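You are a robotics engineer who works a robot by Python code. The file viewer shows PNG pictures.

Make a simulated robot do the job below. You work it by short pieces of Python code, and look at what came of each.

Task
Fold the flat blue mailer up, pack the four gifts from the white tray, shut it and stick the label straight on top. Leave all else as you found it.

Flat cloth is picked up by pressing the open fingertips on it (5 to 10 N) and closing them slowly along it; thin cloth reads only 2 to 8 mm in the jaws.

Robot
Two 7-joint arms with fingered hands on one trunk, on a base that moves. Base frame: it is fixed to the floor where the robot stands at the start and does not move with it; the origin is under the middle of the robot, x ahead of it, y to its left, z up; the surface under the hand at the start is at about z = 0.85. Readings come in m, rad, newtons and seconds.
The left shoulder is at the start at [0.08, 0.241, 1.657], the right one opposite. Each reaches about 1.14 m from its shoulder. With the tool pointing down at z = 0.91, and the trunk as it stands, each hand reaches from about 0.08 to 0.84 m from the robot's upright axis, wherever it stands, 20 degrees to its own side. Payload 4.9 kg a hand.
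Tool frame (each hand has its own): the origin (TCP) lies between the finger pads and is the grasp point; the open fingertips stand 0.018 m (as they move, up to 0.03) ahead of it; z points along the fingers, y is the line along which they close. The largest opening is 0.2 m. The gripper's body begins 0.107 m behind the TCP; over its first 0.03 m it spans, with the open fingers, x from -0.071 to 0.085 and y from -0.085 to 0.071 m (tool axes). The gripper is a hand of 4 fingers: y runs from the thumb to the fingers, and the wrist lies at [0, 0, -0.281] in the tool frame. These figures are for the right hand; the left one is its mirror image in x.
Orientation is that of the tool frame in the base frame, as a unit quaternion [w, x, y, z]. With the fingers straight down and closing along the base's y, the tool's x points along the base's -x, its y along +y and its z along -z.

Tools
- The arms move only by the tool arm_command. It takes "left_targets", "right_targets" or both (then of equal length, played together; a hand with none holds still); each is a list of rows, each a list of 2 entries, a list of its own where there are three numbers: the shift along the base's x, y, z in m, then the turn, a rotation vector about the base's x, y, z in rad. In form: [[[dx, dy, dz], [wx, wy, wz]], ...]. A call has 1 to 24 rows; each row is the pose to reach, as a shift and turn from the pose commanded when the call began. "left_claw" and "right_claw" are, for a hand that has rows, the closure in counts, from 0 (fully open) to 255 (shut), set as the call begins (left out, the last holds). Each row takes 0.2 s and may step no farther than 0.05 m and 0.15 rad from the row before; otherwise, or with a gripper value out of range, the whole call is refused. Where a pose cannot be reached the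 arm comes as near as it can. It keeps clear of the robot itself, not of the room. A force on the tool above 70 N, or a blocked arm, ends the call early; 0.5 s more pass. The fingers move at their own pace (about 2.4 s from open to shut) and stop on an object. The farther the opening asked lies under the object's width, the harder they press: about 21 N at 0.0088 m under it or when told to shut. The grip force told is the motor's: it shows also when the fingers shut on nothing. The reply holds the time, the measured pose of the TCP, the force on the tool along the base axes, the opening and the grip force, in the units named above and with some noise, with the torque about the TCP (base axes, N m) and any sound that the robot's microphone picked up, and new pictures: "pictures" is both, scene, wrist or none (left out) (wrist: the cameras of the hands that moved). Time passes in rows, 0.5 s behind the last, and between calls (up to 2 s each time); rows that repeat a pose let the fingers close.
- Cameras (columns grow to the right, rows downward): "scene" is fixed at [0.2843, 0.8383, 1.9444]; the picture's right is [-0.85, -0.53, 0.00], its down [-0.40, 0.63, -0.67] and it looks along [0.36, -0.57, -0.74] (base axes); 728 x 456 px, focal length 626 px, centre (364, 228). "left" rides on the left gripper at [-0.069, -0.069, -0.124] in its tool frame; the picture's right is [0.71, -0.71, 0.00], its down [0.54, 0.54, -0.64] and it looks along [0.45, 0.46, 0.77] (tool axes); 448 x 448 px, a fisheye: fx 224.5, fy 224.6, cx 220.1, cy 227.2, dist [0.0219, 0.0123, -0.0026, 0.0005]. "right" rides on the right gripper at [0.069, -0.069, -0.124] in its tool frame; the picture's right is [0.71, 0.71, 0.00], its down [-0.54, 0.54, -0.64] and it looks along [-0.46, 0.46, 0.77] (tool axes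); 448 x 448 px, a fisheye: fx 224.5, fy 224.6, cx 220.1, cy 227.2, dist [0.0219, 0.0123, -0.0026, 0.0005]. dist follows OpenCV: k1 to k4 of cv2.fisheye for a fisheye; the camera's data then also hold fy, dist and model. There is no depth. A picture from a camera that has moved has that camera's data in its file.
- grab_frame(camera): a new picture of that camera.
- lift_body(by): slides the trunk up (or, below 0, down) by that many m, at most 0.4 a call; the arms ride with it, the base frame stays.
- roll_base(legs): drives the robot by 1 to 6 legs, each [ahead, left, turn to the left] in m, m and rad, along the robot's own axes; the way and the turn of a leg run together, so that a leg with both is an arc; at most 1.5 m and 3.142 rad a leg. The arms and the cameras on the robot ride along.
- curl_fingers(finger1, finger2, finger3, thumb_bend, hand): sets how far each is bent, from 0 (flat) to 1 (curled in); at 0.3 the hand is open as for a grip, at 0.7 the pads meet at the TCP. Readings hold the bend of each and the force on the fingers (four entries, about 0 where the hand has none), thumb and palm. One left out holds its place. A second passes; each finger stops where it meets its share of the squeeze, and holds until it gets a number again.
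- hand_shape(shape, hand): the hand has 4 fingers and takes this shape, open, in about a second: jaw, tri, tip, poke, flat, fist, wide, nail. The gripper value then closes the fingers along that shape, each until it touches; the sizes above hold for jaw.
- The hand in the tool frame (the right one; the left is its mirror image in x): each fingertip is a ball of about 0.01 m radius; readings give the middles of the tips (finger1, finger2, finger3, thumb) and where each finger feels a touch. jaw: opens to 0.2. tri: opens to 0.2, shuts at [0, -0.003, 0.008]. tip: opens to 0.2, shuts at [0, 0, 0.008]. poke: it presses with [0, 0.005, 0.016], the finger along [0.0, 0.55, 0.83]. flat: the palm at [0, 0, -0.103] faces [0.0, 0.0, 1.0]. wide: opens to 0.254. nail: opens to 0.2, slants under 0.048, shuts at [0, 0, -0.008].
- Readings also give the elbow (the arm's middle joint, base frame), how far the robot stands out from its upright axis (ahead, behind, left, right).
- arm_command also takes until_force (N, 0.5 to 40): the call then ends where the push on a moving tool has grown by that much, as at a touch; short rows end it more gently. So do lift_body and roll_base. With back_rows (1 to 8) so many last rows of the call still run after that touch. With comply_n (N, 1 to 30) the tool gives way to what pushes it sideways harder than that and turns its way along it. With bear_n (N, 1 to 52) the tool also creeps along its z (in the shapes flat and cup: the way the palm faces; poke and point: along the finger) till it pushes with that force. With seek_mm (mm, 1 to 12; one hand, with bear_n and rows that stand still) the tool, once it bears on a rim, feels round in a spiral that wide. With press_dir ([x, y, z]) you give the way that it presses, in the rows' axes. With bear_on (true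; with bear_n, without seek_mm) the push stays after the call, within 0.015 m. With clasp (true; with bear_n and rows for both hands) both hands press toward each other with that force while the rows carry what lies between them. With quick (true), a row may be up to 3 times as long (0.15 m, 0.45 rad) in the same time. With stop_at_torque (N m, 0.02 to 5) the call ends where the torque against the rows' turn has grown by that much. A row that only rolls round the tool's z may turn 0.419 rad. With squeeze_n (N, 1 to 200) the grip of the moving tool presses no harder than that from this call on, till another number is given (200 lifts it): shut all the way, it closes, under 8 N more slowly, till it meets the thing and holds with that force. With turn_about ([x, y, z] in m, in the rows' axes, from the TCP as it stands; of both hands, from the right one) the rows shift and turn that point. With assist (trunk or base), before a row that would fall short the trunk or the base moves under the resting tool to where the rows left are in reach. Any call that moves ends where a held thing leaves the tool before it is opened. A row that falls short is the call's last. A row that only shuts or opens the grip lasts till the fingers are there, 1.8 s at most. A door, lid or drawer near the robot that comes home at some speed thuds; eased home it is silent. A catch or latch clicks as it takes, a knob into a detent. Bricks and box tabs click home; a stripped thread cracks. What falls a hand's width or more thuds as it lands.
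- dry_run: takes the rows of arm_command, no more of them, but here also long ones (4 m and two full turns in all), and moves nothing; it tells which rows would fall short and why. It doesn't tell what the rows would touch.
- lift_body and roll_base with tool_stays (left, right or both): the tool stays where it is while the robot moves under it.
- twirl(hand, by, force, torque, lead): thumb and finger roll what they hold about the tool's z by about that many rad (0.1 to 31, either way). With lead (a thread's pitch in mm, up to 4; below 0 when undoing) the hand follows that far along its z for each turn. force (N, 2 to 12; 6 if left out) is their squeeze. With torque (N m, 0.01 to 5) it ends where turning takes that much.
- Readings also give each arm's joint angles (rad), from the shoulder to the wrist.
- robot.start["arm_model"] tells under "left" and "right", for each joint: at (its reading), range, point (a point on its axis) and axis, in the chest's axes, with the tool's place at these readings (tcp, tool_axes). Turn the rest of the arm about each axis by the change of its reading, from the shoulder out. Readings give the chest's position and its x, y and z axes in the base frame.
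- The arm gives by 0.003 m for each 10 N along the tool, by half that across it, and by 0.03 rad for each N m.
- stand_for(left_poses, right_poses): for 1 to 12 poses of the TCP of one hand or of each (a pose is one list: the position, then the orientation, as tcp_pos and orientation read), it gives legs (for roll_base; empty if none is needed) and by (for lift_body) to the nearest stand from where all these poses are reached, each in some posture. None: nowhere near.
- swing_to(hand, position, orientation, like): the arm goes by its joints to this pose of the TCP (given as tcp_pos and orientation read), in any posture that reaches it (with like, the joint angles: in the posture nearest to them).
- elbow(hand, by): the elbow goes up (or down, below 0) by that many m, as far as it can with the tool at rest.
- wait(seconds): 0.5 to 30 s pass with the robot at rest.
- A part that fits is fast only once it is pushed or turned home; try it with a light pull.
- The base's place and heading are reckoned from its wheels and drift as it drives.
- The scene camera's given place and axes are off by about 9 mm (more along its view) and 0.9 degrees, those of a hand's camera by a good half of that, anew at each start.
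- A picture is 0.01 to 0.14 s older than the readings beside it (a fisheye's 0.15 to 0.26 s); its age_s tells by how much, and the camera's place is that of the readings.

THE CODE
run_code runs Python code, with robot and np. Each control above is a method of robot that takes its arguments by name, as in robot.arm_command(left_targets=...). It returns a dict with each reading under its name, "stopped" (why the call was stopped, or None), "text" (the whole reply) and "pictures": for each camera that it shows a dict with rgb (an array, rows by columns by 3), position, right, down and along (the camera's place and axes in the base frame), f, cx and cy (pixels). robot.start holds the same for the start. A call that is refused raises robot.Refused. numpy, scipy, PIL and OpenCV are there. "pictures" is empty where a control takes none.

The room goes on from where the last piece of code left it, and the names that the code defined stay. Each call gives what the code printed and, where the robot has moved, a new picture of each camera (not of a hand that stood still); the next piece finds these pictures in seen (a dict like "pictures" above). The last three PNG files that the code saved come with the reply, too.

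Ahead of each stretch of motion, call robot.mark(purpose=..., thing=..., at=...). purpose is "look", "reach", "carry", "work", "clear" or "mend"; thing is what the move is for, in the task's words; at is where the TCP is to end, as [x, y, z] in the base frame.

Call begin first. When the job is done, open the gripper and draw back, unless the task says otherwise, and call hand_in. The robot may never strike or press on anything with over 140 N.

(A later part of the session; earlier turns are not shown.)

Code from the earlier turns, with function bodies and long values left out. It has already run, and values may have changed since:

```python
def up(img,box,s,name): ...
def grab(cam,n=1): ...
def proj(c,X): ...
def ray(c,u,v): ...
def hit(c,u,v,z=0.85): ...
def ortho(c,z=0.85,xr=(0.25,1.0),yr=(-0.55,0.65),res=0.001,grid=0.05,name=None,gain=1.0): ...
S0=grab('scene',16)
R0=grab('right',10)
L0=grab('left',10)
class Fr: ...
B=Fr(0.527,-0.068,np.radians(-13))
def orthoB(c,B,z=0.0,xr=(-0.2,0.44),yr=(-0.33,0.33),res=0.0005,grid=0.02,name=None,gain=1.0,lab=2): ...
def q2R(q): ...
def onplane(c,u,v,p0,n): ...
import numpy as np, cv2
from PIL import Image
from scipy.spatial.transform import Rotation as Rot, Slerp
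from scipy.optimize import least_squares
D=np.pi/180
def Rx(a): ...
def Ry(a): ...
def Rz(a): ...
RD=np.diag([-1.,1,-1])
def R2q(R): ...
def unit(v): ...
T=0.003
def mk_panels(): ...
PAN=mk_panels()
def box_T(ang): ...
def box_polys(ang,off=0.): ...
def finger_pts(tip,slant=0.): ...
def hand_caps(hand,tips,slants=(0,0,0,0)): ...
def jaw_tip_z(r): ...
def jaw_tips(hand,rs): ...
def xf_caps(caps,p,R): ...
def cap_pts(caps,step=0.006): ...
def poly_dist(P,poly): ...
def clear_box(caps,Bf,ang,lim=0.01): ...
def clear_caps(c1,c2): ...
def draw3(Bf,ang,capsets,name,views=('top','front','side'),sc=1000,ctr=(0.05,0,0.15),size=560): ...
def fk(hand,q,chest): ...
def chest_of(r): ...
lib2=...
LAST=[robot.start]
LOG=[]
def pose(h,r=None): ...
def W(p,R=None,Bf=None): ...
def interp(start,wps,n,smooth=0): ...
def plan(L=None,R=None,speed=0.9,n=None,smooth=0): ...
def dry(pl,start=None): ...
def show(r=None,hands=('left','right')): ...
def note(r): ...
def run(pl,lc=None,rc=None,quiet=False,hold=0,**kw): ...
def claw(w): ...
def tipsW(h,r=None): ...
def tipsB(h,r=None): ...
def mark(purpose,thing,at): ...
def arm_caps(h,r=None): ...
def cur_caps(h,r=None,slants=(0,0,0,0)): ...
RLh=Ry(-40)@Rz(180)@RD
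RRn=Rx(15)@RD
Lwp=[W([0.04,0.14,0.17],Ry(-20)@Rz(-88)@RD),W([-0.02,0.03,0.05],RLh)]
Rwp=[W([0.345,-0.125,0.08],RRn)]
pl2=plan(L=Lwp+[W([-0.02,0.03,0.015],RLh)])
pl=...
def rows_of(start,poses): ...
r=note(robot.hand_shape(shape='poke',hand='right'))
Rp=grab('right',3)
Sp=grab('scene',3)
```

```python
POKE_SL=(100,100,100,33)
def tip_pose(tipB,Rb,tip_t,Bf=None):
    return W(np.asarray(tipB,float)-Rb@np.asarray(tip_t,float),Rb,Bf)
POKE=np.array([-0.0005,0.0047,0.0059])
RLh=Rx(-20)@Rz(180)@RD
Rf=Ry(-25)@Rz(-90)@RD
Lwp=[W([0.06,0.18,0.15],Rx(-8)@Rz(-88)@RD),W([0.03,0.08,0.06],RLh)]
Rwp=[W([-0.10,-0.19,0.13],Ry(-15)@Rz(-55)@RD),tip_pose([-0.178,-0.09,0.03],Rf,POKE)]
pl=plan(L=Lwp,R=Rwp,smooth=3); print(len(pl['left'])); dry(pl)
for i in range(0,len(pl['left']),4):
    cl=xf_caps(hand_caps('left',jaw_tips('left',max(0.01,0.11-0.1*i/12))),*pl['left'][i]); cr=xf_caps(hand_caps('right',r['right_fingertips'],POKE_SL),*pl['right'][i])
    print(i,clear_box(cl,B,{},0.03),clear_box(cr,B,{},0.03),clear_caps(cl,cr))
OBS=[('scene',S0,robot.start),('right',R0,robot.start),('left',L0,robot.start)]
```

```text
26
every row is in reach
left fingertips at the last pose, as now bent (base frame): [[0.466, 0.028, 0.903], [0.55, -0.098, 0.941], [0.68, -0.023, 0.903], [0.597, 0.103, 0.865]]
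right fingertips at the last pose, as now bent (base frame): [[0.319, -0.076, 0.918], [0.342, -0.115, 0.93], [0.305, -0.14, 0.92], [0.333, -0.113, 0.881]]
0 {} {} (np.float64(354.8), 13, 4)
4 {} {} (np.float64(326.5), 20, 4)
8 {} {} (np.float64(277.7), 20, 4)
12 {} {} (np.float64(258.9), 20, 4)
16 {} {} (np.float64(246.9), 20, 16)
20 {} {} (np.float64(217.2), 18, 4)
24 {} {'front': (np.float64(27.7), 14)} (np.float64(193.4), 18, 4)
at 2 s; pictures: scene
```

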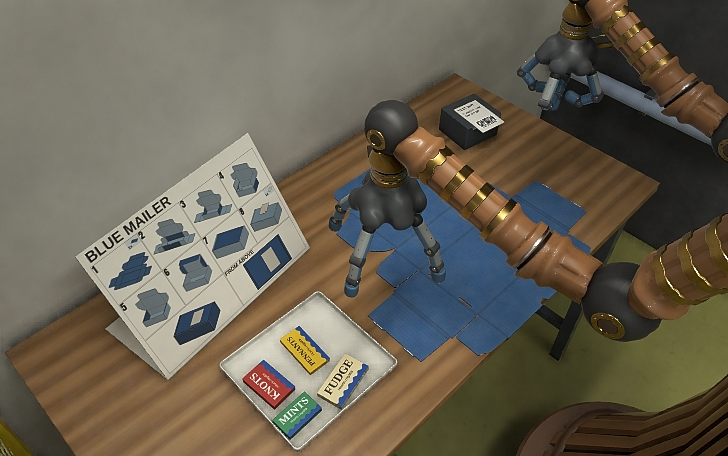

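```python
def snap(cams=('scene','left','right'),n=3,store=True):
    out={}
    for c in cams:
        out[c]=grab(c,n)
        if store: OBS.append((c,out[c],LAST[0]))
    return out
mark('reach','front wall of the mailer',pl['right'][-1][0])
r=run({h:p[:13] for h,p in pl.items()})
A1=snap()
r=run({h:p[13:] for h,p in pl.items()},lc=255)
A2=snap()
print(r['left_fingertips'],r['chest position'])
Image.fromarray(np.hstack([A1['left']['rgb'],A1['right']['rgb']])).save('a.png')
```

```text
t 7.0 stopped None ["left joints allow a turn about the tool's z of: [3.316, -2.967]", "right joints allow a turn about the tool's z of: [0.0, -3.665]"]
  left p [ 58.2 185.7 153.1] z [ 0.   -0.14 -0.99] y [ 0.99  0.11 -0.01] F [-0.2 -0.7 -0.6] w 0.1998 ff [0.0, 0.1, 0.0, 0.0, 0.0, 0.1] q [-0.066, 0.246, -0.147, 1.546, 0.176, -1.784, 0.129]
  right p [ -53.2 -216.1  155.7] z [ 0.2   0.03 -0.98] y [0.61 0.78 0.15] F [ 0.4 -0.4  0.3] w 0.0 ff [0.0, 0.0, 0.0, 0.1, 0.1, 0.0] q [0.251, -0.377, -0.127, 2.178, -0.037, -1.599, -0.815]
t 10.1 stopped None ["left joints allow a turn about the tool's z of: [1.571, -4.538]", "right joints allow a turn about the tool's z of: [0.0, -4.712]"]
  left p [31.3 79.8 60. ] z [-0.   -0.34 -0.94] y [-0.   -0.94  0.34] F [ 0.   0.7 -0.2] w 0.1277 ff [0.0, 0.1, 0.0, 0.1, 0.0, 0.0] q [-0.009, 0.192, -0.323, 1.367, 0.412, -1.515, -1.491]
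  right p [-185.8  -90.    33.1] z [ 0.42 -0.   -0.91] y [ 0.91 -0.01  0.42] F [ 0.9  0.  -0.7] w 0.0 ff [0.0, 0.1, 0.1, 0.0, 0.0, 0.0] q [-0.065, -0.63, -0.337, 1.937, -0.496, -0.997, 0.733]
[[-0.0708, 0.0005, 0.0078], [0.0002, 0.0692, 0.0081], [0.071, 0.0001, 0.0074], [0.001, -0.0763, 0.008]] [0.0037, 0.0003, 1.6562]
at 14 s; pictures: scene, right, left, a.png
```

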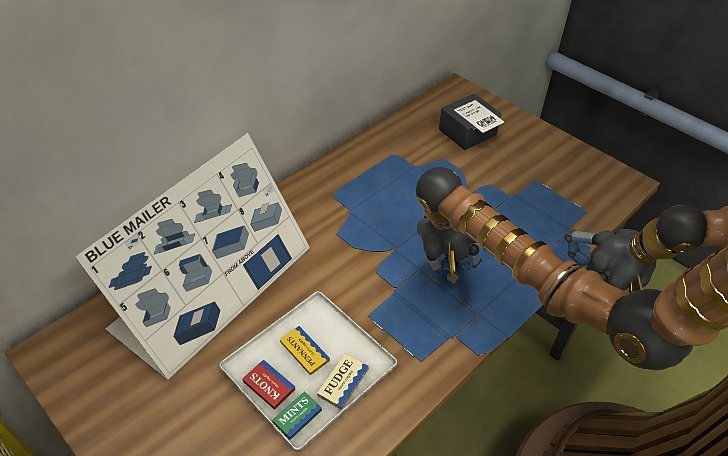

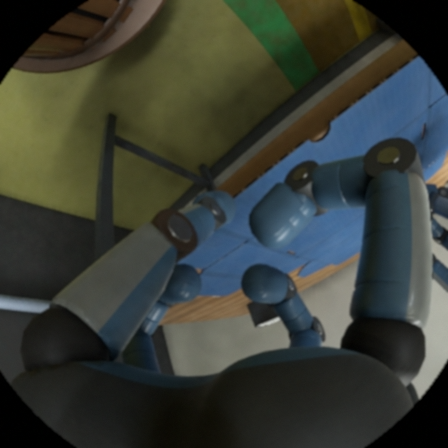

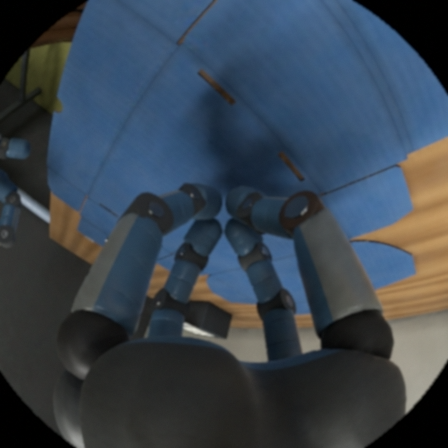

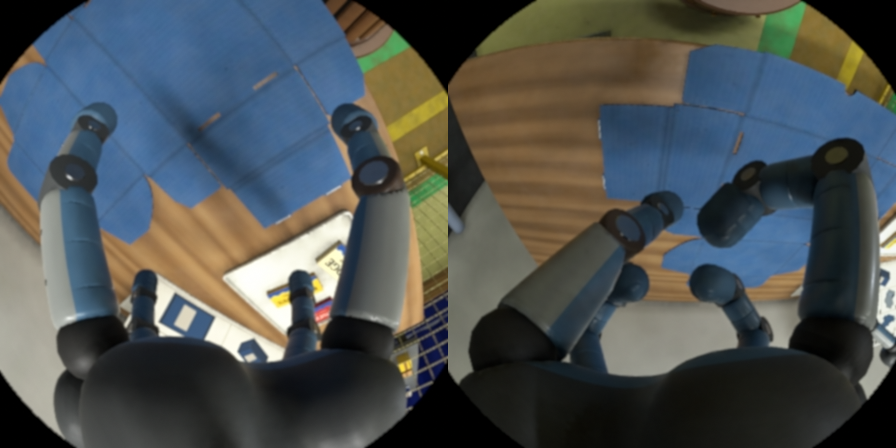

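```python
lib3=r'''
from scipy.ndimage import map_coordinates, gaussian_filter1d
CAL={'scene':np.zeros(6),'left':np.zeros(6),'right':np.zeros(6)}
def corr(c,name,cal=None):
    v=CAL[name] if cal is None else cal
    M=np.stack([c['right'],c['down'],c['along']],1); U,_,Vt=np.linalg.svd(M); M=U@Vt
    M2=M@Rot.from_rotvec(v[:3]).as_matrix(); d=dict(c); d['position']=c['position']+M@v[3:]
    d['right'],d['down'],d['along']=M2.T; return d
def occluded(c,X,caps,margin=0.004):
    o=c['position']; P,Rr,_=cap_pts(caps,0.006); d=X-o; L=np.linalg.norm(d,axis=1); d=d/L[:,None]
    Q=P-o; keep=np.linalg.norm(Q,axis=1)>Rr+0.012; Q=Q[keep]; Rr=Rr[keep]
    t=d@Q.T; perp=np.sqrt(np.maximum((Q*Q).sum(1)[None]-t*t,0))
    return ((perp<Rr[None]+margin)&(t>0)&(t<L[:,None])).any(1)
def all_caps(r,own=None):
    caps=[]
    for h in('left','right'):
        sl=POKE_SL if r[h+'_shape']=='poke' else (0,0,0,0)
        hc=hand_caps(h,r[h+'_fingertips'],sl)
        if h==own: hc=[c for i,c in enumerate(hc) if i<16 and i%4<3]
        caps+=xf_caps(hc,*pose(h,r))
        if h!=own: caps+=[(a,b,rr+0.015) for a,b,rr in arm_caps(h,r)]
    return caps
def valid_px(c,uv):
    Hh,Ww=c['rgb'].shape[:2]; ok=(uv[:,0]>8)&(uv[:,0]<Ww-8)&(uv[:,1]>8)&(uv[:,1]<Hh-8)
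    if c.get('model')=='fisheye': ok&=(np.hypot(uv[:,0]-220,uv[:,1]-227)<235)&(uv[:,1]<335)
    return ok
'''
open('lib3.py','w').write(lib3); exec(lib3)
names=['a','b','h','be','et','wo','wi','xi0','xi1','lid','tk','dh','dt','th']
dim0=np.array([82,131,80,128,205,213,297,78,75,322,397,120,192,115.])
def segs(dm):
    a,b,h,be,et,wo,wi,xi0,xi1,lid,tk,dh,dt,th=dm; S=[]
    for s in(1,-1):
        S+=[('e',(-20,s*wi),(20,s*wi),(0,s)),('e',(62,s*wi),(72,s*wi),(0,s)),('e',(-62,s*wi),(-72,s*wi),(0,s))]
        for sx in(1,-1):
            S+=[('e',(sx*xi0,s*226),(sx*xi1,s*(wi-5)),(sx,0)),('e',(sx*95,s*et),(sx*138,s*et),(0,s)),('c',(sx*95,s*be),(sx*150,s*be),(0,s)),('c',(sx*a,s*5),(sx*a,s*120),(1,0))]
        S+=[('e',(-a-h,s*20),(-a-h,s*120),(-1,0)),('c',(-18,s*b),(18,s*b),(0,s)),('c',(a+h,s*5),(a+h,s*110),(1,0)),('c',(lid,s*5),(lid,s*105),(1,0)),('e',(tk,s*5),(tk,s*90),(1,0)),
            ('c',(180,s*dh),(305,s*dh),(0,s)),('e',(240,s*dt),(285,s*dt),(0,s)),('e',(335,s*th),(375,s*(th-1.5)),(0,s))]
    return S
NS=7
def samples(dm):
    P=[];N=[];K=[]
    for k,p,q,n in segs(dm):
        P.append(np.linspace(p,q,NS)); N+=[n]*NS; K+=[k]*NS
    return np.vstack(P)/1000,np.array(N,float),np.array(K)
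def unpack(x):
    return Fr(x[0],x[1],x[2],x[3]),x[4:18],{'scene':x[18:24],'left':x[24:30],'right':x[30:36]}
def pts3(c,Bf,dm):
    P,N,K=samples(dm); cl=Bf.l(c['position']); face=((cl[:2]-P)*N).sum(1)>0
    z=np.where((K=='e')&face,0.,T); X=Bf.w(np.c_[P,z]); Nw=np.c_[N,np.zeros(len(N))]@Bf.R.T; Tw=np.cross(Nw,[0,0,1.])
    return X,Nw,Tw,K
def measure(x,obs,rng):
    Bf,dm,cal=unpack(x); M=[]
    for nm,c0,r in obs:
        c=corr(c0,nm,cal[nm]); X,Nw,Tw,K=pts3(c,Bf,dm); uv=proj(c,X)
        tt=proj(c,X+Tw*0.001)-uv; tt/=np.linalg.norm(tt,axis=1)[:,None]; nn=np.c_[tt[:,1],-tt[:,0]]
        dn=((proj(c,X+Nw*0.001)-uv)*nn).sum(1); nn*=np.sign(dn)[:,None]; ppm=np.abs(dn)
        ok=valid_px(c,uv)&~occluded(c,X,all_caps(r,nm),0.005)&((X-c['position'])@c['along']>0)&(ppm>0.15)
        im=c['rgb'].astype(float); lum=im.mean(2); bl=(im[...,2]-im[...,0]); res=[]
        for i in np.where(ok)[0]:
            w=max(2.5,rng*ppm[i]); s=np.arange(-w-2,w+2.01,0.25); G=uv[i]+s[:,None,None]*nn[i]+np.arange(-3,3.1,1)[None,:,None]*tt[i]
            if K[i]=='e':
                pr=map_coordinates(bl,[G[...,1],G[...,0]],order=1).mean(1); g=-gaussian_filter1d(pr,3,order=1,mode='nearest')*4; thr=5
            else:
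                pr=map_coordinates(lum,[G[...,1],G[...,0]],order=1).mean(1); g=gaussian_filter1d(pr,4,order=2,mode='nearest')*16; thr=0.7
            g[np.abs(s)>w]=-9; j=g.argmax()
            if g[j]>thr and abs(s[j])<w-0.3 and (K[i]=='e' or g[j]<9): res.append((i,*(uv[i]+s[j]*nn[i]),*nn[i]))
        M.append(np.array(res).reshape(-1,5))
    return M
def resid(x,obs,M,zfix=None):
    Bf,dm,cal=unpack(x); out=[]
    for (nm,c0,r),m in zip(obs,M):
        c=corr(c0,nm,cal[nm]); X=pts3(c,Bf,dm)[0]; i=m[:,0].astype(int)
        out.append(((proj(c,X[i])-m[:,1:3])*m[:,3:5]).sum(1)/0.6)
    out.append((dm-dim0)/4)
    for nm,v in cal.items():
        k=1 if nm=='scene' else 0.6
        out.append(v[:3]/(0.009*k)); out.append(v[3:]/(0.006*k))
    if zfix is not None: out.append([(x[3]-zfix)/0.0001])
    return np.concatenate(out)
r2=dict(LAST[0]); r2['left_fingertips']=jaw_tips('left',0.012)
A2=dict(scene=grab('scene',4),left=grab('left',4),right=grab('right',4))
OBS=OBS[:6]+[(k,v,r2) for k,v in A2.items()]
x=np.r_[0.529,-0.067,-13*D,0.85,dim0,np.zeros(18)]
sc=np.r_[[.001]*4,[1]*14,[.001]*18]
for rng in(9,6,4,3):
    M=measure(x,OBS,rng); s=least_squares(resid,x,args=(OBS,M),loss='cauchy',x_scale=sc); x=s.x
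    print([len(m) for m in M],np.median(np.abs(s.fun))*0.6,np.round(x[:4],4),x[2]/D)
print(dict(zip(names,np.round(x[4:18],1)))); print(np.round(x[18:].reshape(3,6)*1000,1))
```

```text
[109, 130, 89, 126, 91, 98, 162, 54, 56] 0.14704369268931758 [ 0.5333 -0.0682 -0.2299  0.8543] -13.172738954695987
[109, 149, 88, 137, 110, 96, 171, 93, 62] 0.15165259979471885 [ 0.5334 -0.0681 -0.2305  0.8548] -13.209008528457849
[109, 149, 88, 137, 110, 96, 171, 86, 59] 0.10863899218599334 [ 0.5334 -0.0682 -0.2303  0.8544] -13.194545624903105
[109, 149, 88, 137, 110, 97, 171, 85, 61] 0.18423572854968057 [ 0.5334 -0.0681 -0.2302  0.8547] -13.190460586361468
{'a': np.float64(81.3), 'b': np.float64(131.0), 'h': np.float64(80.5), 'be': np.float64(127.7), 'et': np.float64(204.2), 'wo': np.float64(213.0), 'wi': np.float64(296.9), 'xi0': np.float64(77.9), 'xi1': np.float64(75.5), 'lid': np.float64(321.0), 'tk': np.float64(396.4), 'dh': np.float64(120.3), 'dt': np.float64(190.9), 'th': np.float64(115.1)}
[[  0.9   1.1 -13.8  -2.9  -2.4  -2.8]
 [  2.7  -9.3  -2.2  -0.7   1.1 -10.1]
 [ -0.9   3.5  -0.1   0.8   3.    5.1]]
at 14 s; pictures: none, as the robot has not moved
```

```python
xcal=x.copy(); B,dm,cal=unpack(x); CAL.update(cal)
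p,R=pose('left'); mark('work','hold the mailer down',p+[0,0,-0.033])
r=run(plan(L=[(p+[0,0,-0.042],R)],n=8),until_force=4)
print(r['left_fingertips']); print(np.round(tipsW('left'),4)); print(r['text'][-400:])
```

```text
t 16.2 stopped stopped in row 8 (left hand): the force on the tool changed by as much as was asked; the commanded pose now lies on the row's line, as far along as the tool got ["left joints allow a turn about the tool's z of: [1.571, -4.538]", "stopped in row 8 (left hand): the force on the tool changed by as much as was asked; the commanded pose now lies on the row's line, as far along as the tool got"]
  left p [24.4 78.5 20.2] z [ 0.   -0.34 -0.94] y [ 0.   -0.94  0.34] F [-0.1 -0.2  1.1] w 0.0 ff [0.0, 0.0, 0.0, 0.0, 0.0, 0.1] q [-0.017, 0.206, -0.323, 1.264, 0.421, -1.429, -1.515]
[[-0.0108, 0.0004, 0.0097], [-0.0008, 0.0102, 0.009], [0.0089, -0.0002, 0.009], [-0.0001, -0.0092, 0.008]]
[[ 0.5638  0.0015  0.8659]
 [ 0.5715 -0.0095  0.87  ]
 [ 0.5831 -0.0021  0.8664]
 [ 0.5763  0.0084  0.8642]]
 (down, up): [-0.674, 0.166]
robot x, y, heading: [0.0048, -0.0037, -0.005]
stands out: [0.657, 0.3, 0.32, 0.324]
chest position: [0.0039, 0.0002, 1.6561]
chest axes: [[1.0, -0.0001, -0.0019], [0.0001, 1.0, 0.0001], [0.0019, -0.0001, 1.0]]
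stopped in row 8 (left hand): the force on the tool changed by as much as was asked; the commanded pose now lies on the row's line, as far along as the tool got
at 16 s; pictures: scene, left
```

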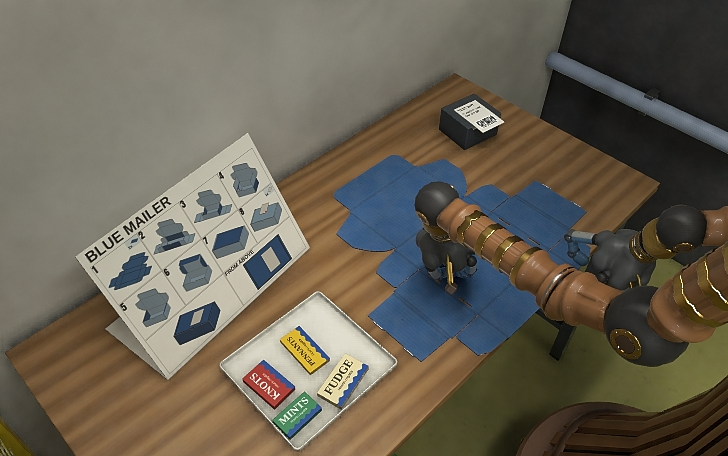

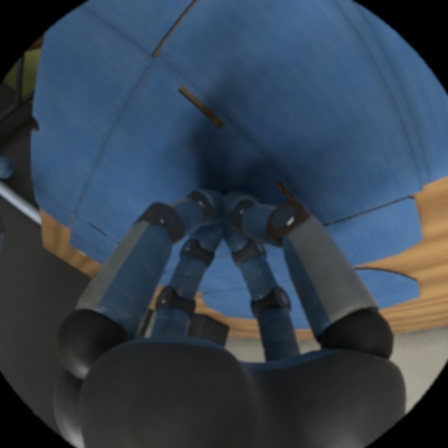

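```python
Z=[[0,0,0],[0,0,0]]
r=note(robot.arm_command(left_targets=[Z]*2,bear_n=12,bear_on=True,press_dir=[0,0,-1])); show(r,('left',))
print(np.round(tipsW('left'),4))
snap(('left',))
zt=tipsW('left')[:,2].min()-0.010-T; print(zt)
for rng in(5,3,3):
    M=measure(x,OBS,rng); s=least_squares(resid,x,args=(OBS,M,zt),loss='cauchy',x_scale=sc); x=s.x
    print([len(m) for m in M],np.median(np.abs(s.fun))*0.6,s.cost,np.round(x[:4],4),x[2]/D)
print(dict(zip(names,np.round(x[4:18],1).tolist()))); print(np.round(x[18:].reshape(3,6)*1000,1))
```

```text
t 16.9 stopped None ["left joints allow a turn about the tool's z of: [1.571, -4.538]"]
  left p [24.7 78.6 19.5] z [ 0.   -0.34 -0.94] y [ 0.   -0.94  0.34] F [-3.5  2.3 11.4] w 0.0 ff [0.1, 0.1, 0.0, 0.0, 0.1, 0.0] q [-0.017, 0.209, -0.323, 1.255, 0.421, -1.424, -1.517]
    {'left_mean force': [-1.55, 1.67, 8.13], 'left_still pressing with': 12}
[[ 0.5643  0.0018  0.866 ]
 [ 0.5718 -0.0094  0.8693]
 [ 0.5835 -0.0031  0.866 ]
 [ 0.5765  0.0072  0.864 ]]
0.8510015280526534
[109, 149, 88, 137, 110, 96, 171, 89, 59, 78] 0.14384609039464769 107.50640385092899 [ 0.5334 -0.0685 -0.2296  0.8525] -13.156533439924015
[110, 150, 88, 130, 110, 101, 170, 85, 60, 78] 0.19345457972141028 101.38411370458944 [ 0.5333 -0.0688 -0.2287  0.851 ] -13.101902916351476
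[110, 153, 87, 130, 111, 101, 170, 88, 60, 79] 0.21973255911661974 104.28991492961275 [ 0.5333 -0.0688 -0.2288  0.851 ] -13.107433755817837
{'a': 81.4, 'b': 131.2, 'h': 80.7, 'be': 127.9, 'et': 204.5, 'wo': 213.0, 'wi': 297.3, 'xi0': 78.0, 'xi1': 75.5, 'lid': 321.3, 'tk': 396.6, 'dh': 120.5, 'dt': 191.3, 'th': 115.3}
[[  0.1   1.1 -14.9  -2.9  -1.1  -1.8]
 [  1.2  -8.4  -2.9  -0.6  -1.6  -7.8]
 [ -1.3   5.6  -0.3  -0.8   0.2   7.3]]
at 17 s; pictures: scene
```

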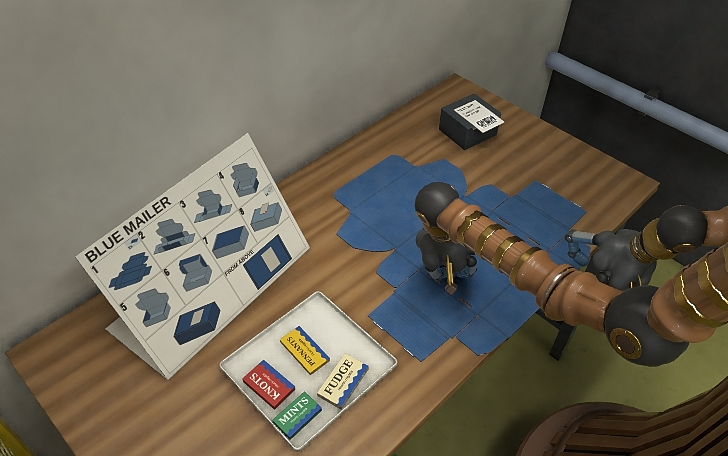

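```python
xcal=x.copy(); B,dm,cal=unpack(x); CAL.update(cal); B0=B
def overlay(c0,nm,Bf,ang,s=2,name=None,crop=None,gain=1.4,tips=True,only=None,off=0.0):
    c=corr(c0,nm); im=np.clip(c['rgb'].astype(float)*gain,0,255).astype(np.uint8)
    x0,y0,x1,y1=crop or (0,0,im.shape[1],im.shape[0])
    im=cv2.resize(im[y0:y1,x0:x1],None,fx=s,fy=s,interpolation=cv2.INTER_CUBIC)
    f=lambda X:((proj(c,X)-[x0,y0]+0.5)*s-0.5)
    if ang is not None:
      for n,poly in box_polys(ang,off).items():
        if only and n not in only: continue
        pts=np.vstack([np.linspace(poly[i],poly[(i+1)%len(poly)],max(2,int(np.linalg.norm(poly[i]-poly[(i+1)%len(poly)])/0.006)),endpoint=False) for i in range(len(poly))])
        X=Bf.w(pts); ok=(X-c['position'])@c['along']>0
        for u in f(X[ok]):
            if np.abs(u).max()<5000: cv2.circle(im,(int(round(u[0])),int(round(u[1]))),1,(255,255,0),-1)
    if tips:
        for h in('left','right'):
            for X in tipsW(h):
                d=np.linalg.norm(X-c['position']); u=f(X)
                if (X-c['position'])@c['along']>0 and np.abs(u).max()<5000: cv2.circle(im,(int(u[0]),int(u[1])),int(0.01/d*c['f']*s),(255,0,0),1)
    if name: Image.fromarray(im).save(name)
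    return im
a=orthoB(corr(A1['right'],'right'),B,xr=(-0.2,-0.1),yr=(-0.33,0.33),gain=1.4,grid=0.01)
b=orthoB(corr(A2['scene'],'scene'),B,xr=(-0.2,-0.1),yr=(-0.33,0.33),gain=1.4,grid=0.01)
c_=orthoB(corr(L0,'left'),B,xr=(-0.2,-0.1),yr=(-0.33,0.33),gain=1.4,grid=0.01)
Image.fromarray(np.vstack([a,b,c_])).save('a.png')
Image.fromarray(np.hstack([overlay(A2['right'],'right',B,{}),overlay(OBS[-1][1],'left',B,{})])).save('b.png')
```

```text
at 17 s; pictures: a.png, b.png
```

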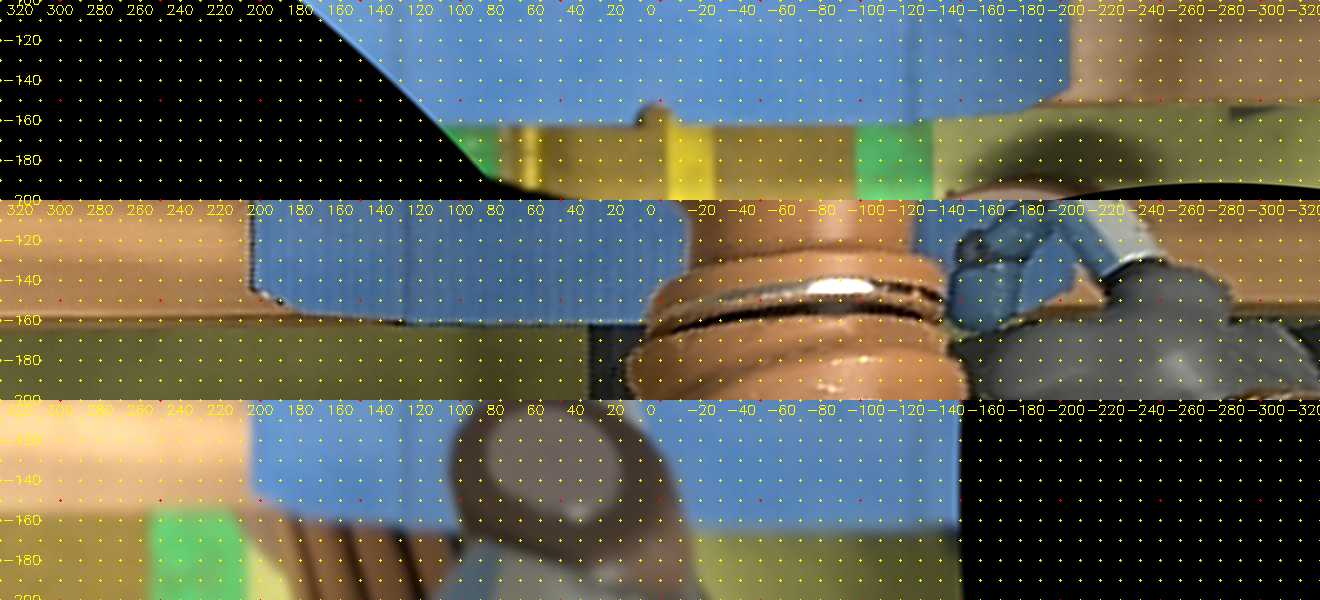

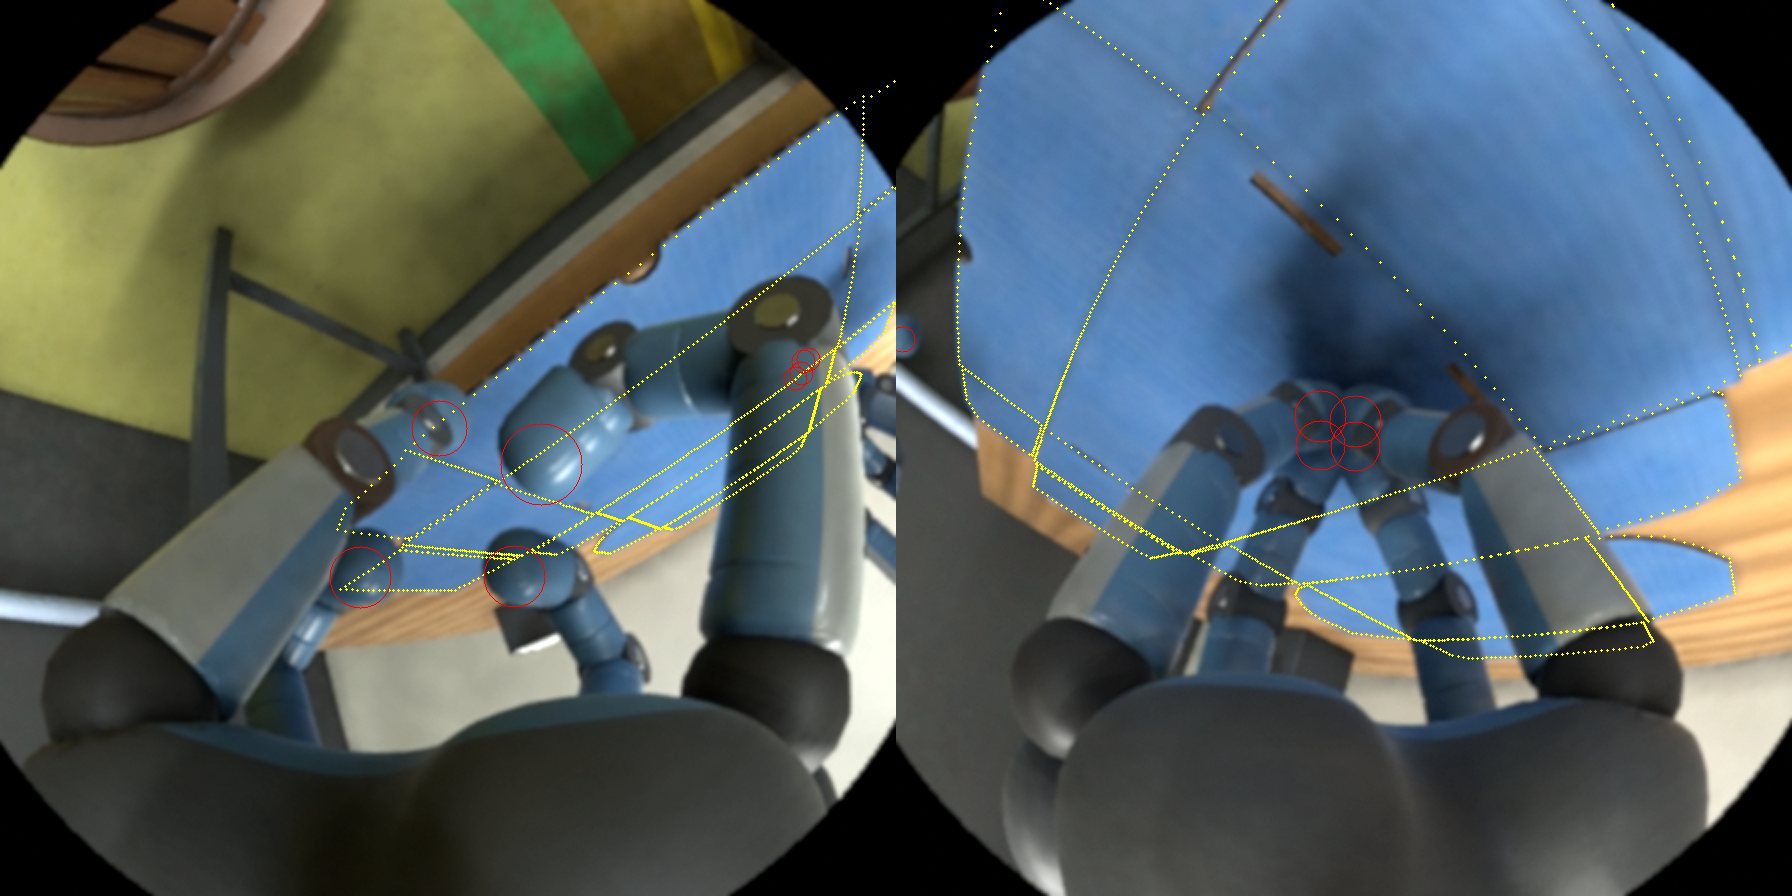

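```python
def front_ball(th,rho=0.067,y=-0.09):
    t=th*D; return np.array([-0.0814-rho*np.cos(t)-0.0115*np.sin(t),y,0.0015+rho*np.sin(t)-0.0115*np.cos(t)])
print(np.round(tipsB('right')[3]*1000,1))
pts=[(-181,10),(-179,-5),(-174,-13),(-168,-14),(-166,-12),(-165.5,-7),(-165,-2),(-163.5,4),(-160,9),(-155,14)]
ps=[tip_pose([a/1000,-0.09,b/1000],Rf,POKE) for a,b in pts]
ps+=[tip_pose(front_ball(t),Rf,POKE) for t in (25,34,44,54,64,74,83,91,98,103,105)]
dry({'right':ps})
cl=cur_caps('left')
for i,th in((4,0),(7,10),(10,25),(14,64),(20,105)):
    cr=xf_caps(hand_caps('right',LAST[0]['right_fingertips'],POKE_SL),*ps[i]); print(th,clear_box(cr,B,{'front':th},0.02),clear_caps(cl,cr),clear_box(cl,B,{'front':th},0.03))
mark('work','fold the front wall up',ps[-1][0])
r=run({'right':ps},hold=3); show(r,('left',))
A=snap(n=2,store=False)
Image.fromarray(np.hstack([overlay(A['right'],'right',B,{'front':105}),overlay(A['left'],'left',B,{'front':105})])).save('b.png')
```

```text
[-189.7  -90.6   25.4]
every row is in reach
right fingertips at the last pose, as now bent (base frame): [[0.427, -0.101, 0.958], [0.45, -0.141, 0.972], [0.412, -0.167, 0.958], [0.439, -0.138, 0.915]]
0 {'front': (np.float64(6.0), 14)} (np.float64(179.5), 18, 16) {'base': (np.float64(-0.5), 14), 'table': (np.float64(2.5), 14)}
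10 {'front': (np.float64(3.5), 14)} (np.float64(175.5), 18, 4) {'base': (np.float64(-0.5), 14), 'table': (np.float64(2.5), 14)}
25 {'front': (np.float64(1.7), 14), 'earFR': (np.float64(15.5), 9), 'table': (np.float64(5.8), 14)} (np.float64(162.4), 18, 16) {'base': (np.float64(-0.5), 14), 'table': (np.float64(2.5), 14)}
64 {'front': (np.float64(2.9), 14)} (np.float64(132.5), 18, 0) {'base': (np.float64(-0.5), 14), 'table': (np.float64(2.5), 14)}
105 {'front': (np.float64(0.9), 14)} (np.float64(93.9), 18, 0) {'base': (np.float64(-0.5), 14), 'earFL': (np.float64(29.1), 20), 'table': (np.float64(2.5), 14)}
t 22.2 stopped None ["right joints allow a turn about the tool's z of: [0.524, -4.538]"]
  right p [-82.9 -89.6  72.9] z [ 0.42 -0.   -0.91] y [ 0.91 -0.    0.42] F [-2.6 -1.7 -0.1] w 0.0 ff [0.1, 0.0, 0.0, 0.0, 3.0, 0.0] q [-0.038, -0.44, -0.279, 1.96, -0.351, -1.164, 0.578]
    {'right_mean force': [-3.77, -0.74, -0.19], 'right_touch': [None, None, None, [0.0016, 0.0079, 0.008]]}
t 22.2 stopped None ["right joints allow a turn about the tool's z of: [0.524, -4.538]"]
  left p [26.6 78.8 23.3] z [ 0.01 -0.34 -0.94] y [ 0.   -0.94  0.34] F [ 2.1  0.9 12.2] w 0.0 ff [0.0, 0.0, 0.0, 0.0, 0.0, 0.0] q [-0.019, 0.209, -0.323, 1.253, 0.422, -1.419, -1.518]
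    {'left_mean force': [3.21, -0.12, 12.19], 'left_still pressing with': 12}
at 22 s; pictures: scene, right, b.png
```

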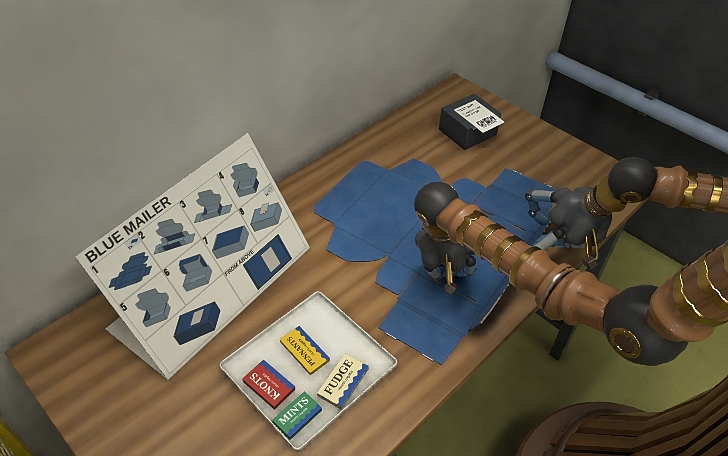

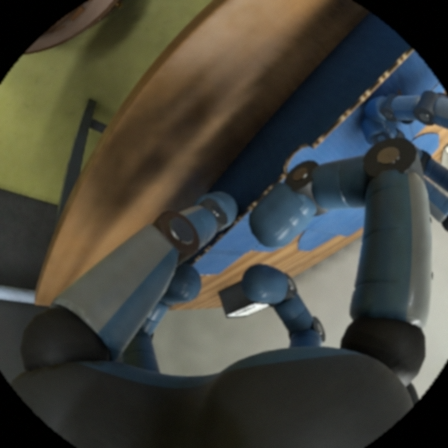

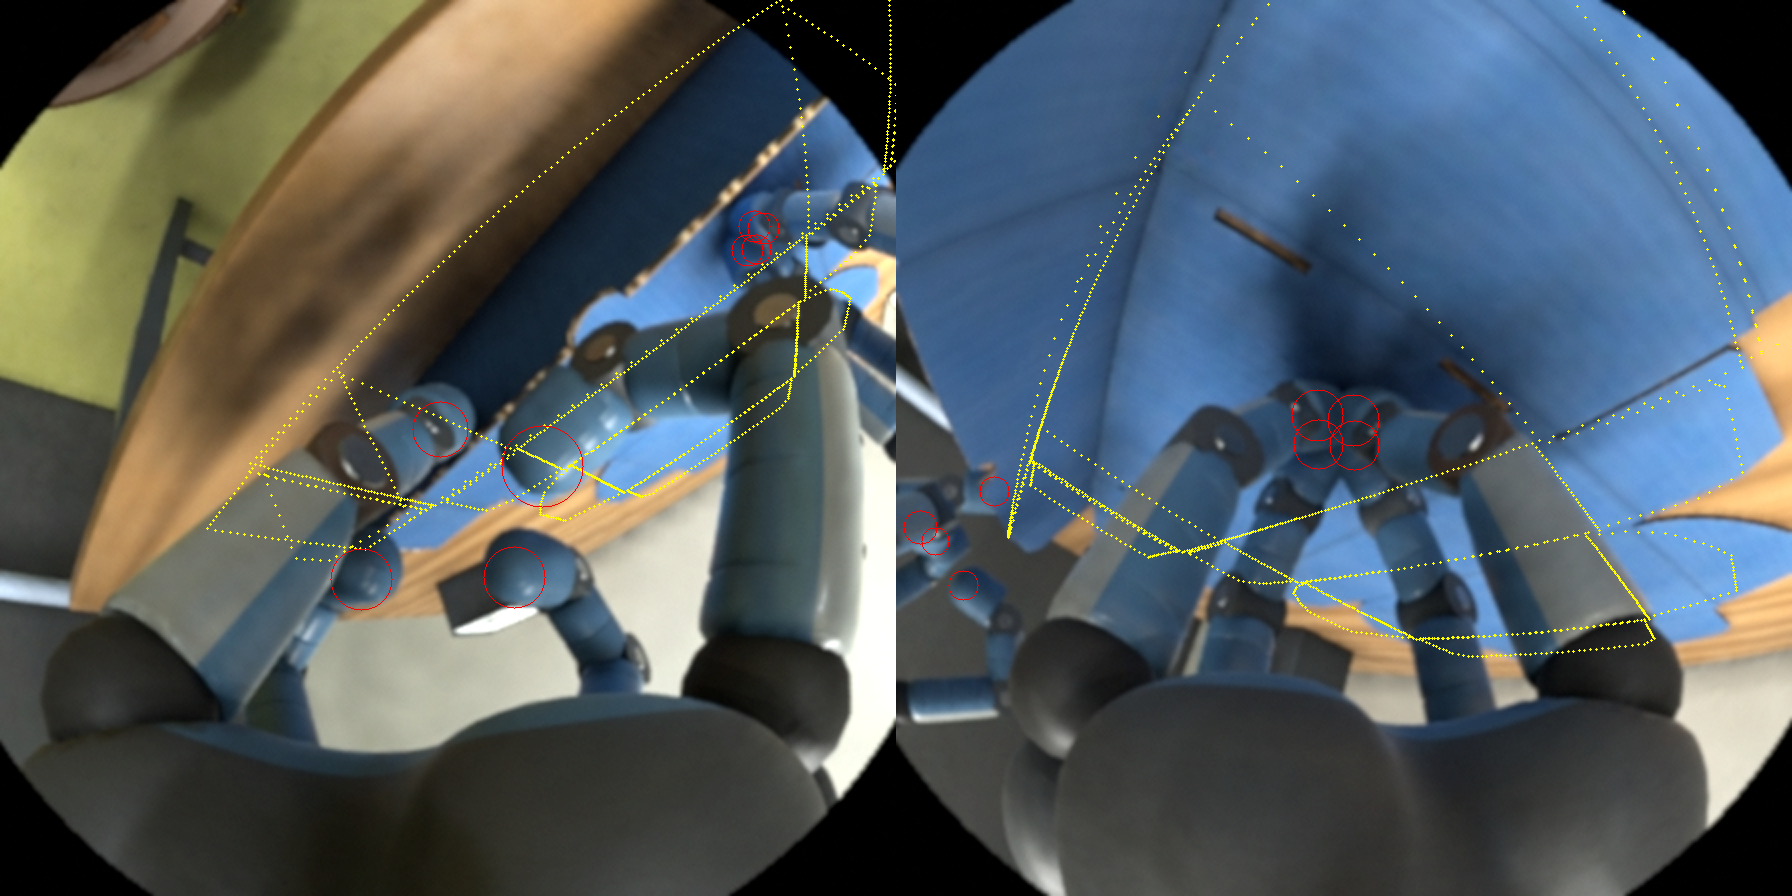

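```python
lib4=r'''
def seg_hits_poly(o,X,poly):
    n=np.cross(poly[1]-poly[0],poly[2]-poly[1]); n=n/np.linalg.norm(n); d=X-o; den=d@n
    t=((poly[0]-o)@n)/np.where(np.abs(den)<1e-9,1e-9,den); Q=o+d*t[:,None]; L=np.linalg.norm(d,axis=1)
    ins=np.ones(len(X),bool); ins2=np.ones(len(X),bool)
    for i in range(len(poly)):
        a=poly[i]; e=unit(poly[(i+1)%len(poly)]-a); s=np.cross(e,Q-a)@n; ins&=s>=-0.001
    return ins&(t>0)&(t*L<L-0.008)
def edge_samples():
    S=[]
    for n,p in PAN.items():
        poly=p['poly']; c=poly.mean(0)
        for i in range(len(poly)):
            a,b=poly[i],poly[(i+1)%len(poly)]; L=np.linalg.norm(b-a)
            if L<0.02: continue
            t=(b-a)/L; nn=np.array([t[1],-t[0],0]); nn*=np.sign(nn@(a-c))
            for s in np.linspace(0.008,L-0.008,max(2,int(L/0.012))):
                X=a+t*s; Y=X+nn*0.0015
                nb=[m for m,q in PAN.items() if m!=n and poly_dist(Y[None],q['poly'])[0]<1e-5]
                if nb and (PAN[nb[0]]['par']==n): continue
                if n=='front' and abs(X[1])<0.014 and X[0]<-0.15: continue
                S.append((n,X,t,nn,nb[0] if nb else None))
    return S
ES=edge_samples()
ESn=np.array([s[0] for s in ES]); ESX=np.array([s[1] for s in ES]); ESt=np.array([s[2] for s in ES]); ESN=np.array([s[3] for s in ES]); ESc=np.array([s[4] is not None for s in ES])
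def es_world(Bf,ang,campos):
    Ts=box_T(ang); X=np.zeros_like(ESX); Tt=X.copy(); N=X.copy(); F=X.copy()
    for n,(R,t) in Ts.items():
        m=ESn==n; X[m]=ESX[m]@R.T+t; Tt[m]=ESt[m]@R.T; N[m]=ESN[m]@R.T; F[m]=R[:,2]
    X=Bf.w(X); Tt=Tt@Bf.R.T; N=N@Bf.R.T; F=F@Bf.R.T
    v=campos-X; sf=np.sign((v*F).sum(1)); face=(v*N).sum(1)>0
    off=np.where(face&~ESc,-sf,sf)*T/2
    return X+F*off[:,None],Tt,N,F,sf
def meas2(Bf,ang,obs,rng,skip=()):
    M=[]; polys=[Bf.w(p) for p in box_polys(ang).values()]
    for nm,c0,r in obs:
        c=corr(c0,nm); X,Tt,N,F,sf=es_world(Bf,ang,c['position']); uv=proj(c,X)
        tt=proj(c,X+Tt*0.001)-uv; tl=np.linalg.norm(tt,axis=1); tt/=tl[:,None]; nn=np.c_[tt[:,1],-tt[:,0]]
        dn=((proj(c,X+N*0.001)-uv)*nn).sum(1); nn*=np.sign(dn)[:,None]; dist=np.linalg.norm(X-c['position'],axis=1); ppm=c['f']/dist/1000
        ok=valid_px(c,uv)&((X-c['position'])@c['along']>0)&(np.abs(dn)>0.12*ppm)&(tl>0.25*ppm)&~np.isin(ESn,list(skip))
        ok&=~occluded(c,X,all_caps(r,nm),0.005)
        for p in polys: ok&=~seg_hits_poly(c['position'],X,p)
        im=c['rgb'].astype(float); lum=im.mean(2); bl=(im[...,2]-im[...,0])/(im[...,2]+im[...,0]+20)*150; res=[]
        for i in np.where(ok)[0]:
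            w=max(2.5,rng*ppm[i]); s=np.arange(-w-2,w+2.01,0.25); G=uv[i]+s[:,None,None]*nn[i]+np.arange(-2,2.1,1)[None,:,None]*tt[i]
            mp=lambda I:map_coordinates(I,[G[...,1],G[...,0]],order=1).mean(1)
            flatc=ESc[i] and abs(ang.get(ESn[i],0))<8
            if flatc: g=gaussian_filter1d(mp(lum),4,order=2,mode='nearest')*16; thr=0.7
            else:
                g1=-gaussian_filter1d(mp(bl),3,order=1,mode='nearest')*4; g1[np.abs(s)>w]=0
                if g1.max()>6: g=g1; thr=6
                else: g=np.abs(gaussian_filter1d(mp(lum),3,order=1,mode='nearest')*4); thr=4
            g[np.abs(s)>w]=-9; j=g.argmax()
            if g[j]>thr and abs(s[j])<w-0.3 and (not flatc or g[j]<9): res.append((i,*(uv[i]+s[j]*nn[i]),*nn[i]))
        M.append(np.array(res).reshape(-1,5))
    return M
def fit(Bf,ang,obs,free=(),rngs=(8,5,3),posefree=True,skip=(),verbose=True):
    ang=dict(ang); x=np.r_[Bf.o[:2]*1000,Bf.th/D,[ang.get(k,0) for k in free]]; x0=x.copy()
    def un(x): return Fr(x[0]/1000,x[1]/1000,x[2]*D,Bf.o[2]),{**ang,**dict(zip(free,x[3:]))}
    def res(x,M):
        b,a=un(x); out=[(x-x0)/np.r_[[30 if posefree else .01]*3,[40]*len(free)]]
        for (nm,c0,r),m in zip(obs,M):
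            c=corr(c0,nm); X=es_world(b,a,c['position'])[0]; i=m[:,0].astype(int)
            out.append(((proj(c,X[i])-m[:,1:3])*m[:,3:5]).sum(1)/(0.7 if nm=='scene' else 1.2))
        return np.concatenate(out)
    for rng in rngs:
        M=meas2(*un(x),obs,rng,skip); s=least_squares(res,x,args=(M,),loss='cauchy'); x=s.x
    b,a=un(x)
    if verbose:
        idx=np.concatenate([m[:,0] for m in M]).astype(int); f=s.fun[len(x):]
        print('pose',np.round(x[:3],1),{k:(round(float(a[k]),1),int(((ESn[idx]==k)&(np.abs(f)<1.5)).sum())) for k in free},'n',[len(m) for m in M],'med',round(float(np.median(np.abs(f))),2))
    return b,a
def obs_of(A,r=None): return [(k,v,r or LAST[0]) for k,v in A.items()]
def fit_pts(Bf,ang,pts,free=(),posefree=True):
    # pts: (camname,cam,panel,(x,y) flat mm,(u,v))
    ang=dict(ang); x=np.r_[Bf.o[:2]*1000,Bf.th/D,[ang.get(k,0) for k in free]]; x0=x.copy()
    def un(x): return Fr(x[0]/1000,x[1]/1000,x[2]*D,Bf.o[2]),{**ang,**dict(zip(free,x[3:]))}
    def res(x):
        b,a=un(x); Ts=box_T(a); out=[(x-x0)/np.r_[[100 if posefree else .01]*3,[100]*len(free)]]
        for nm,c0,pn,xy,uv in pts:
            R,t=Ts[pn]; out.append(proj(corr(c0,nm),b.w(R@np.array([xy[0],xy[1],0])/1000+t))-uv)
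        return np.concatenate(out)
    s=least_squares(res,x,loss='soft_l1'); print('pose',np.round(s.x[:3],1),dict(zip(free,np.round(s.x[3:],1).tolist())),np.round(s.fun[len(x):],1).tolist()); return un(s.x)
'''
open('lib4.py','w').write(lib4); exec(lib4)
A=snap(n=3,store=False)
S=A['scene']
b1,a1=fit_pts(B,{'front':70},[('scene',S,'inL',(75,297),(379,328)),('scene',S,'inL',(-75,297),(442,365)),('scene',S,'inR',(75,-297),(506,168))],free=())
b1,a1=fit(b1,a1,obs_of(A),skip=('front','earFL','earFR'))
for th in (55,65,75,85): b2,a2=fit(b1,{'front':th},obs_of(A),free=('front',),posefree=False)
ov=overlay(S,'scene',b1,a2,s=4,crop=(300,140,620,380),name='a.png')
Image.fromarray(np.hstack([overlay(A['right'],'right',b1,a2),overlay(A['left'],'left',b1,a2)])).save('b.png')
print(np.round(b1.l(tipsW('right')[3])*1000,1))
```

```text
pose [553.8 -77.2  -1.7] {} [-0.2, -0.1, 0.2, -0.1, -0.1, 0.3]
pose [556.5 -78.8  -1.7] {} n [219, 104, 41] med 0.42
pose [556.5 -78.8  -1.7] {'front': (52.3, 29)} n [229, 138, 41] med 0.42
pose [556.5 -78.8  -1.7] {'front': (65.4, 56)} n [228, 147, 66] med 0.42
pose [556.5 -78.8  -1.7] {'front': (69.9, 52)} n [235, 159, 62] med 0.42
pose [556.5 -78.8  -1.7] {'front': (70.2, 53)} n [235, 160, 59] med 0.42
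[-118.6  -62.7   66.4]
at 22 s; pictures: a.png, b.png
```

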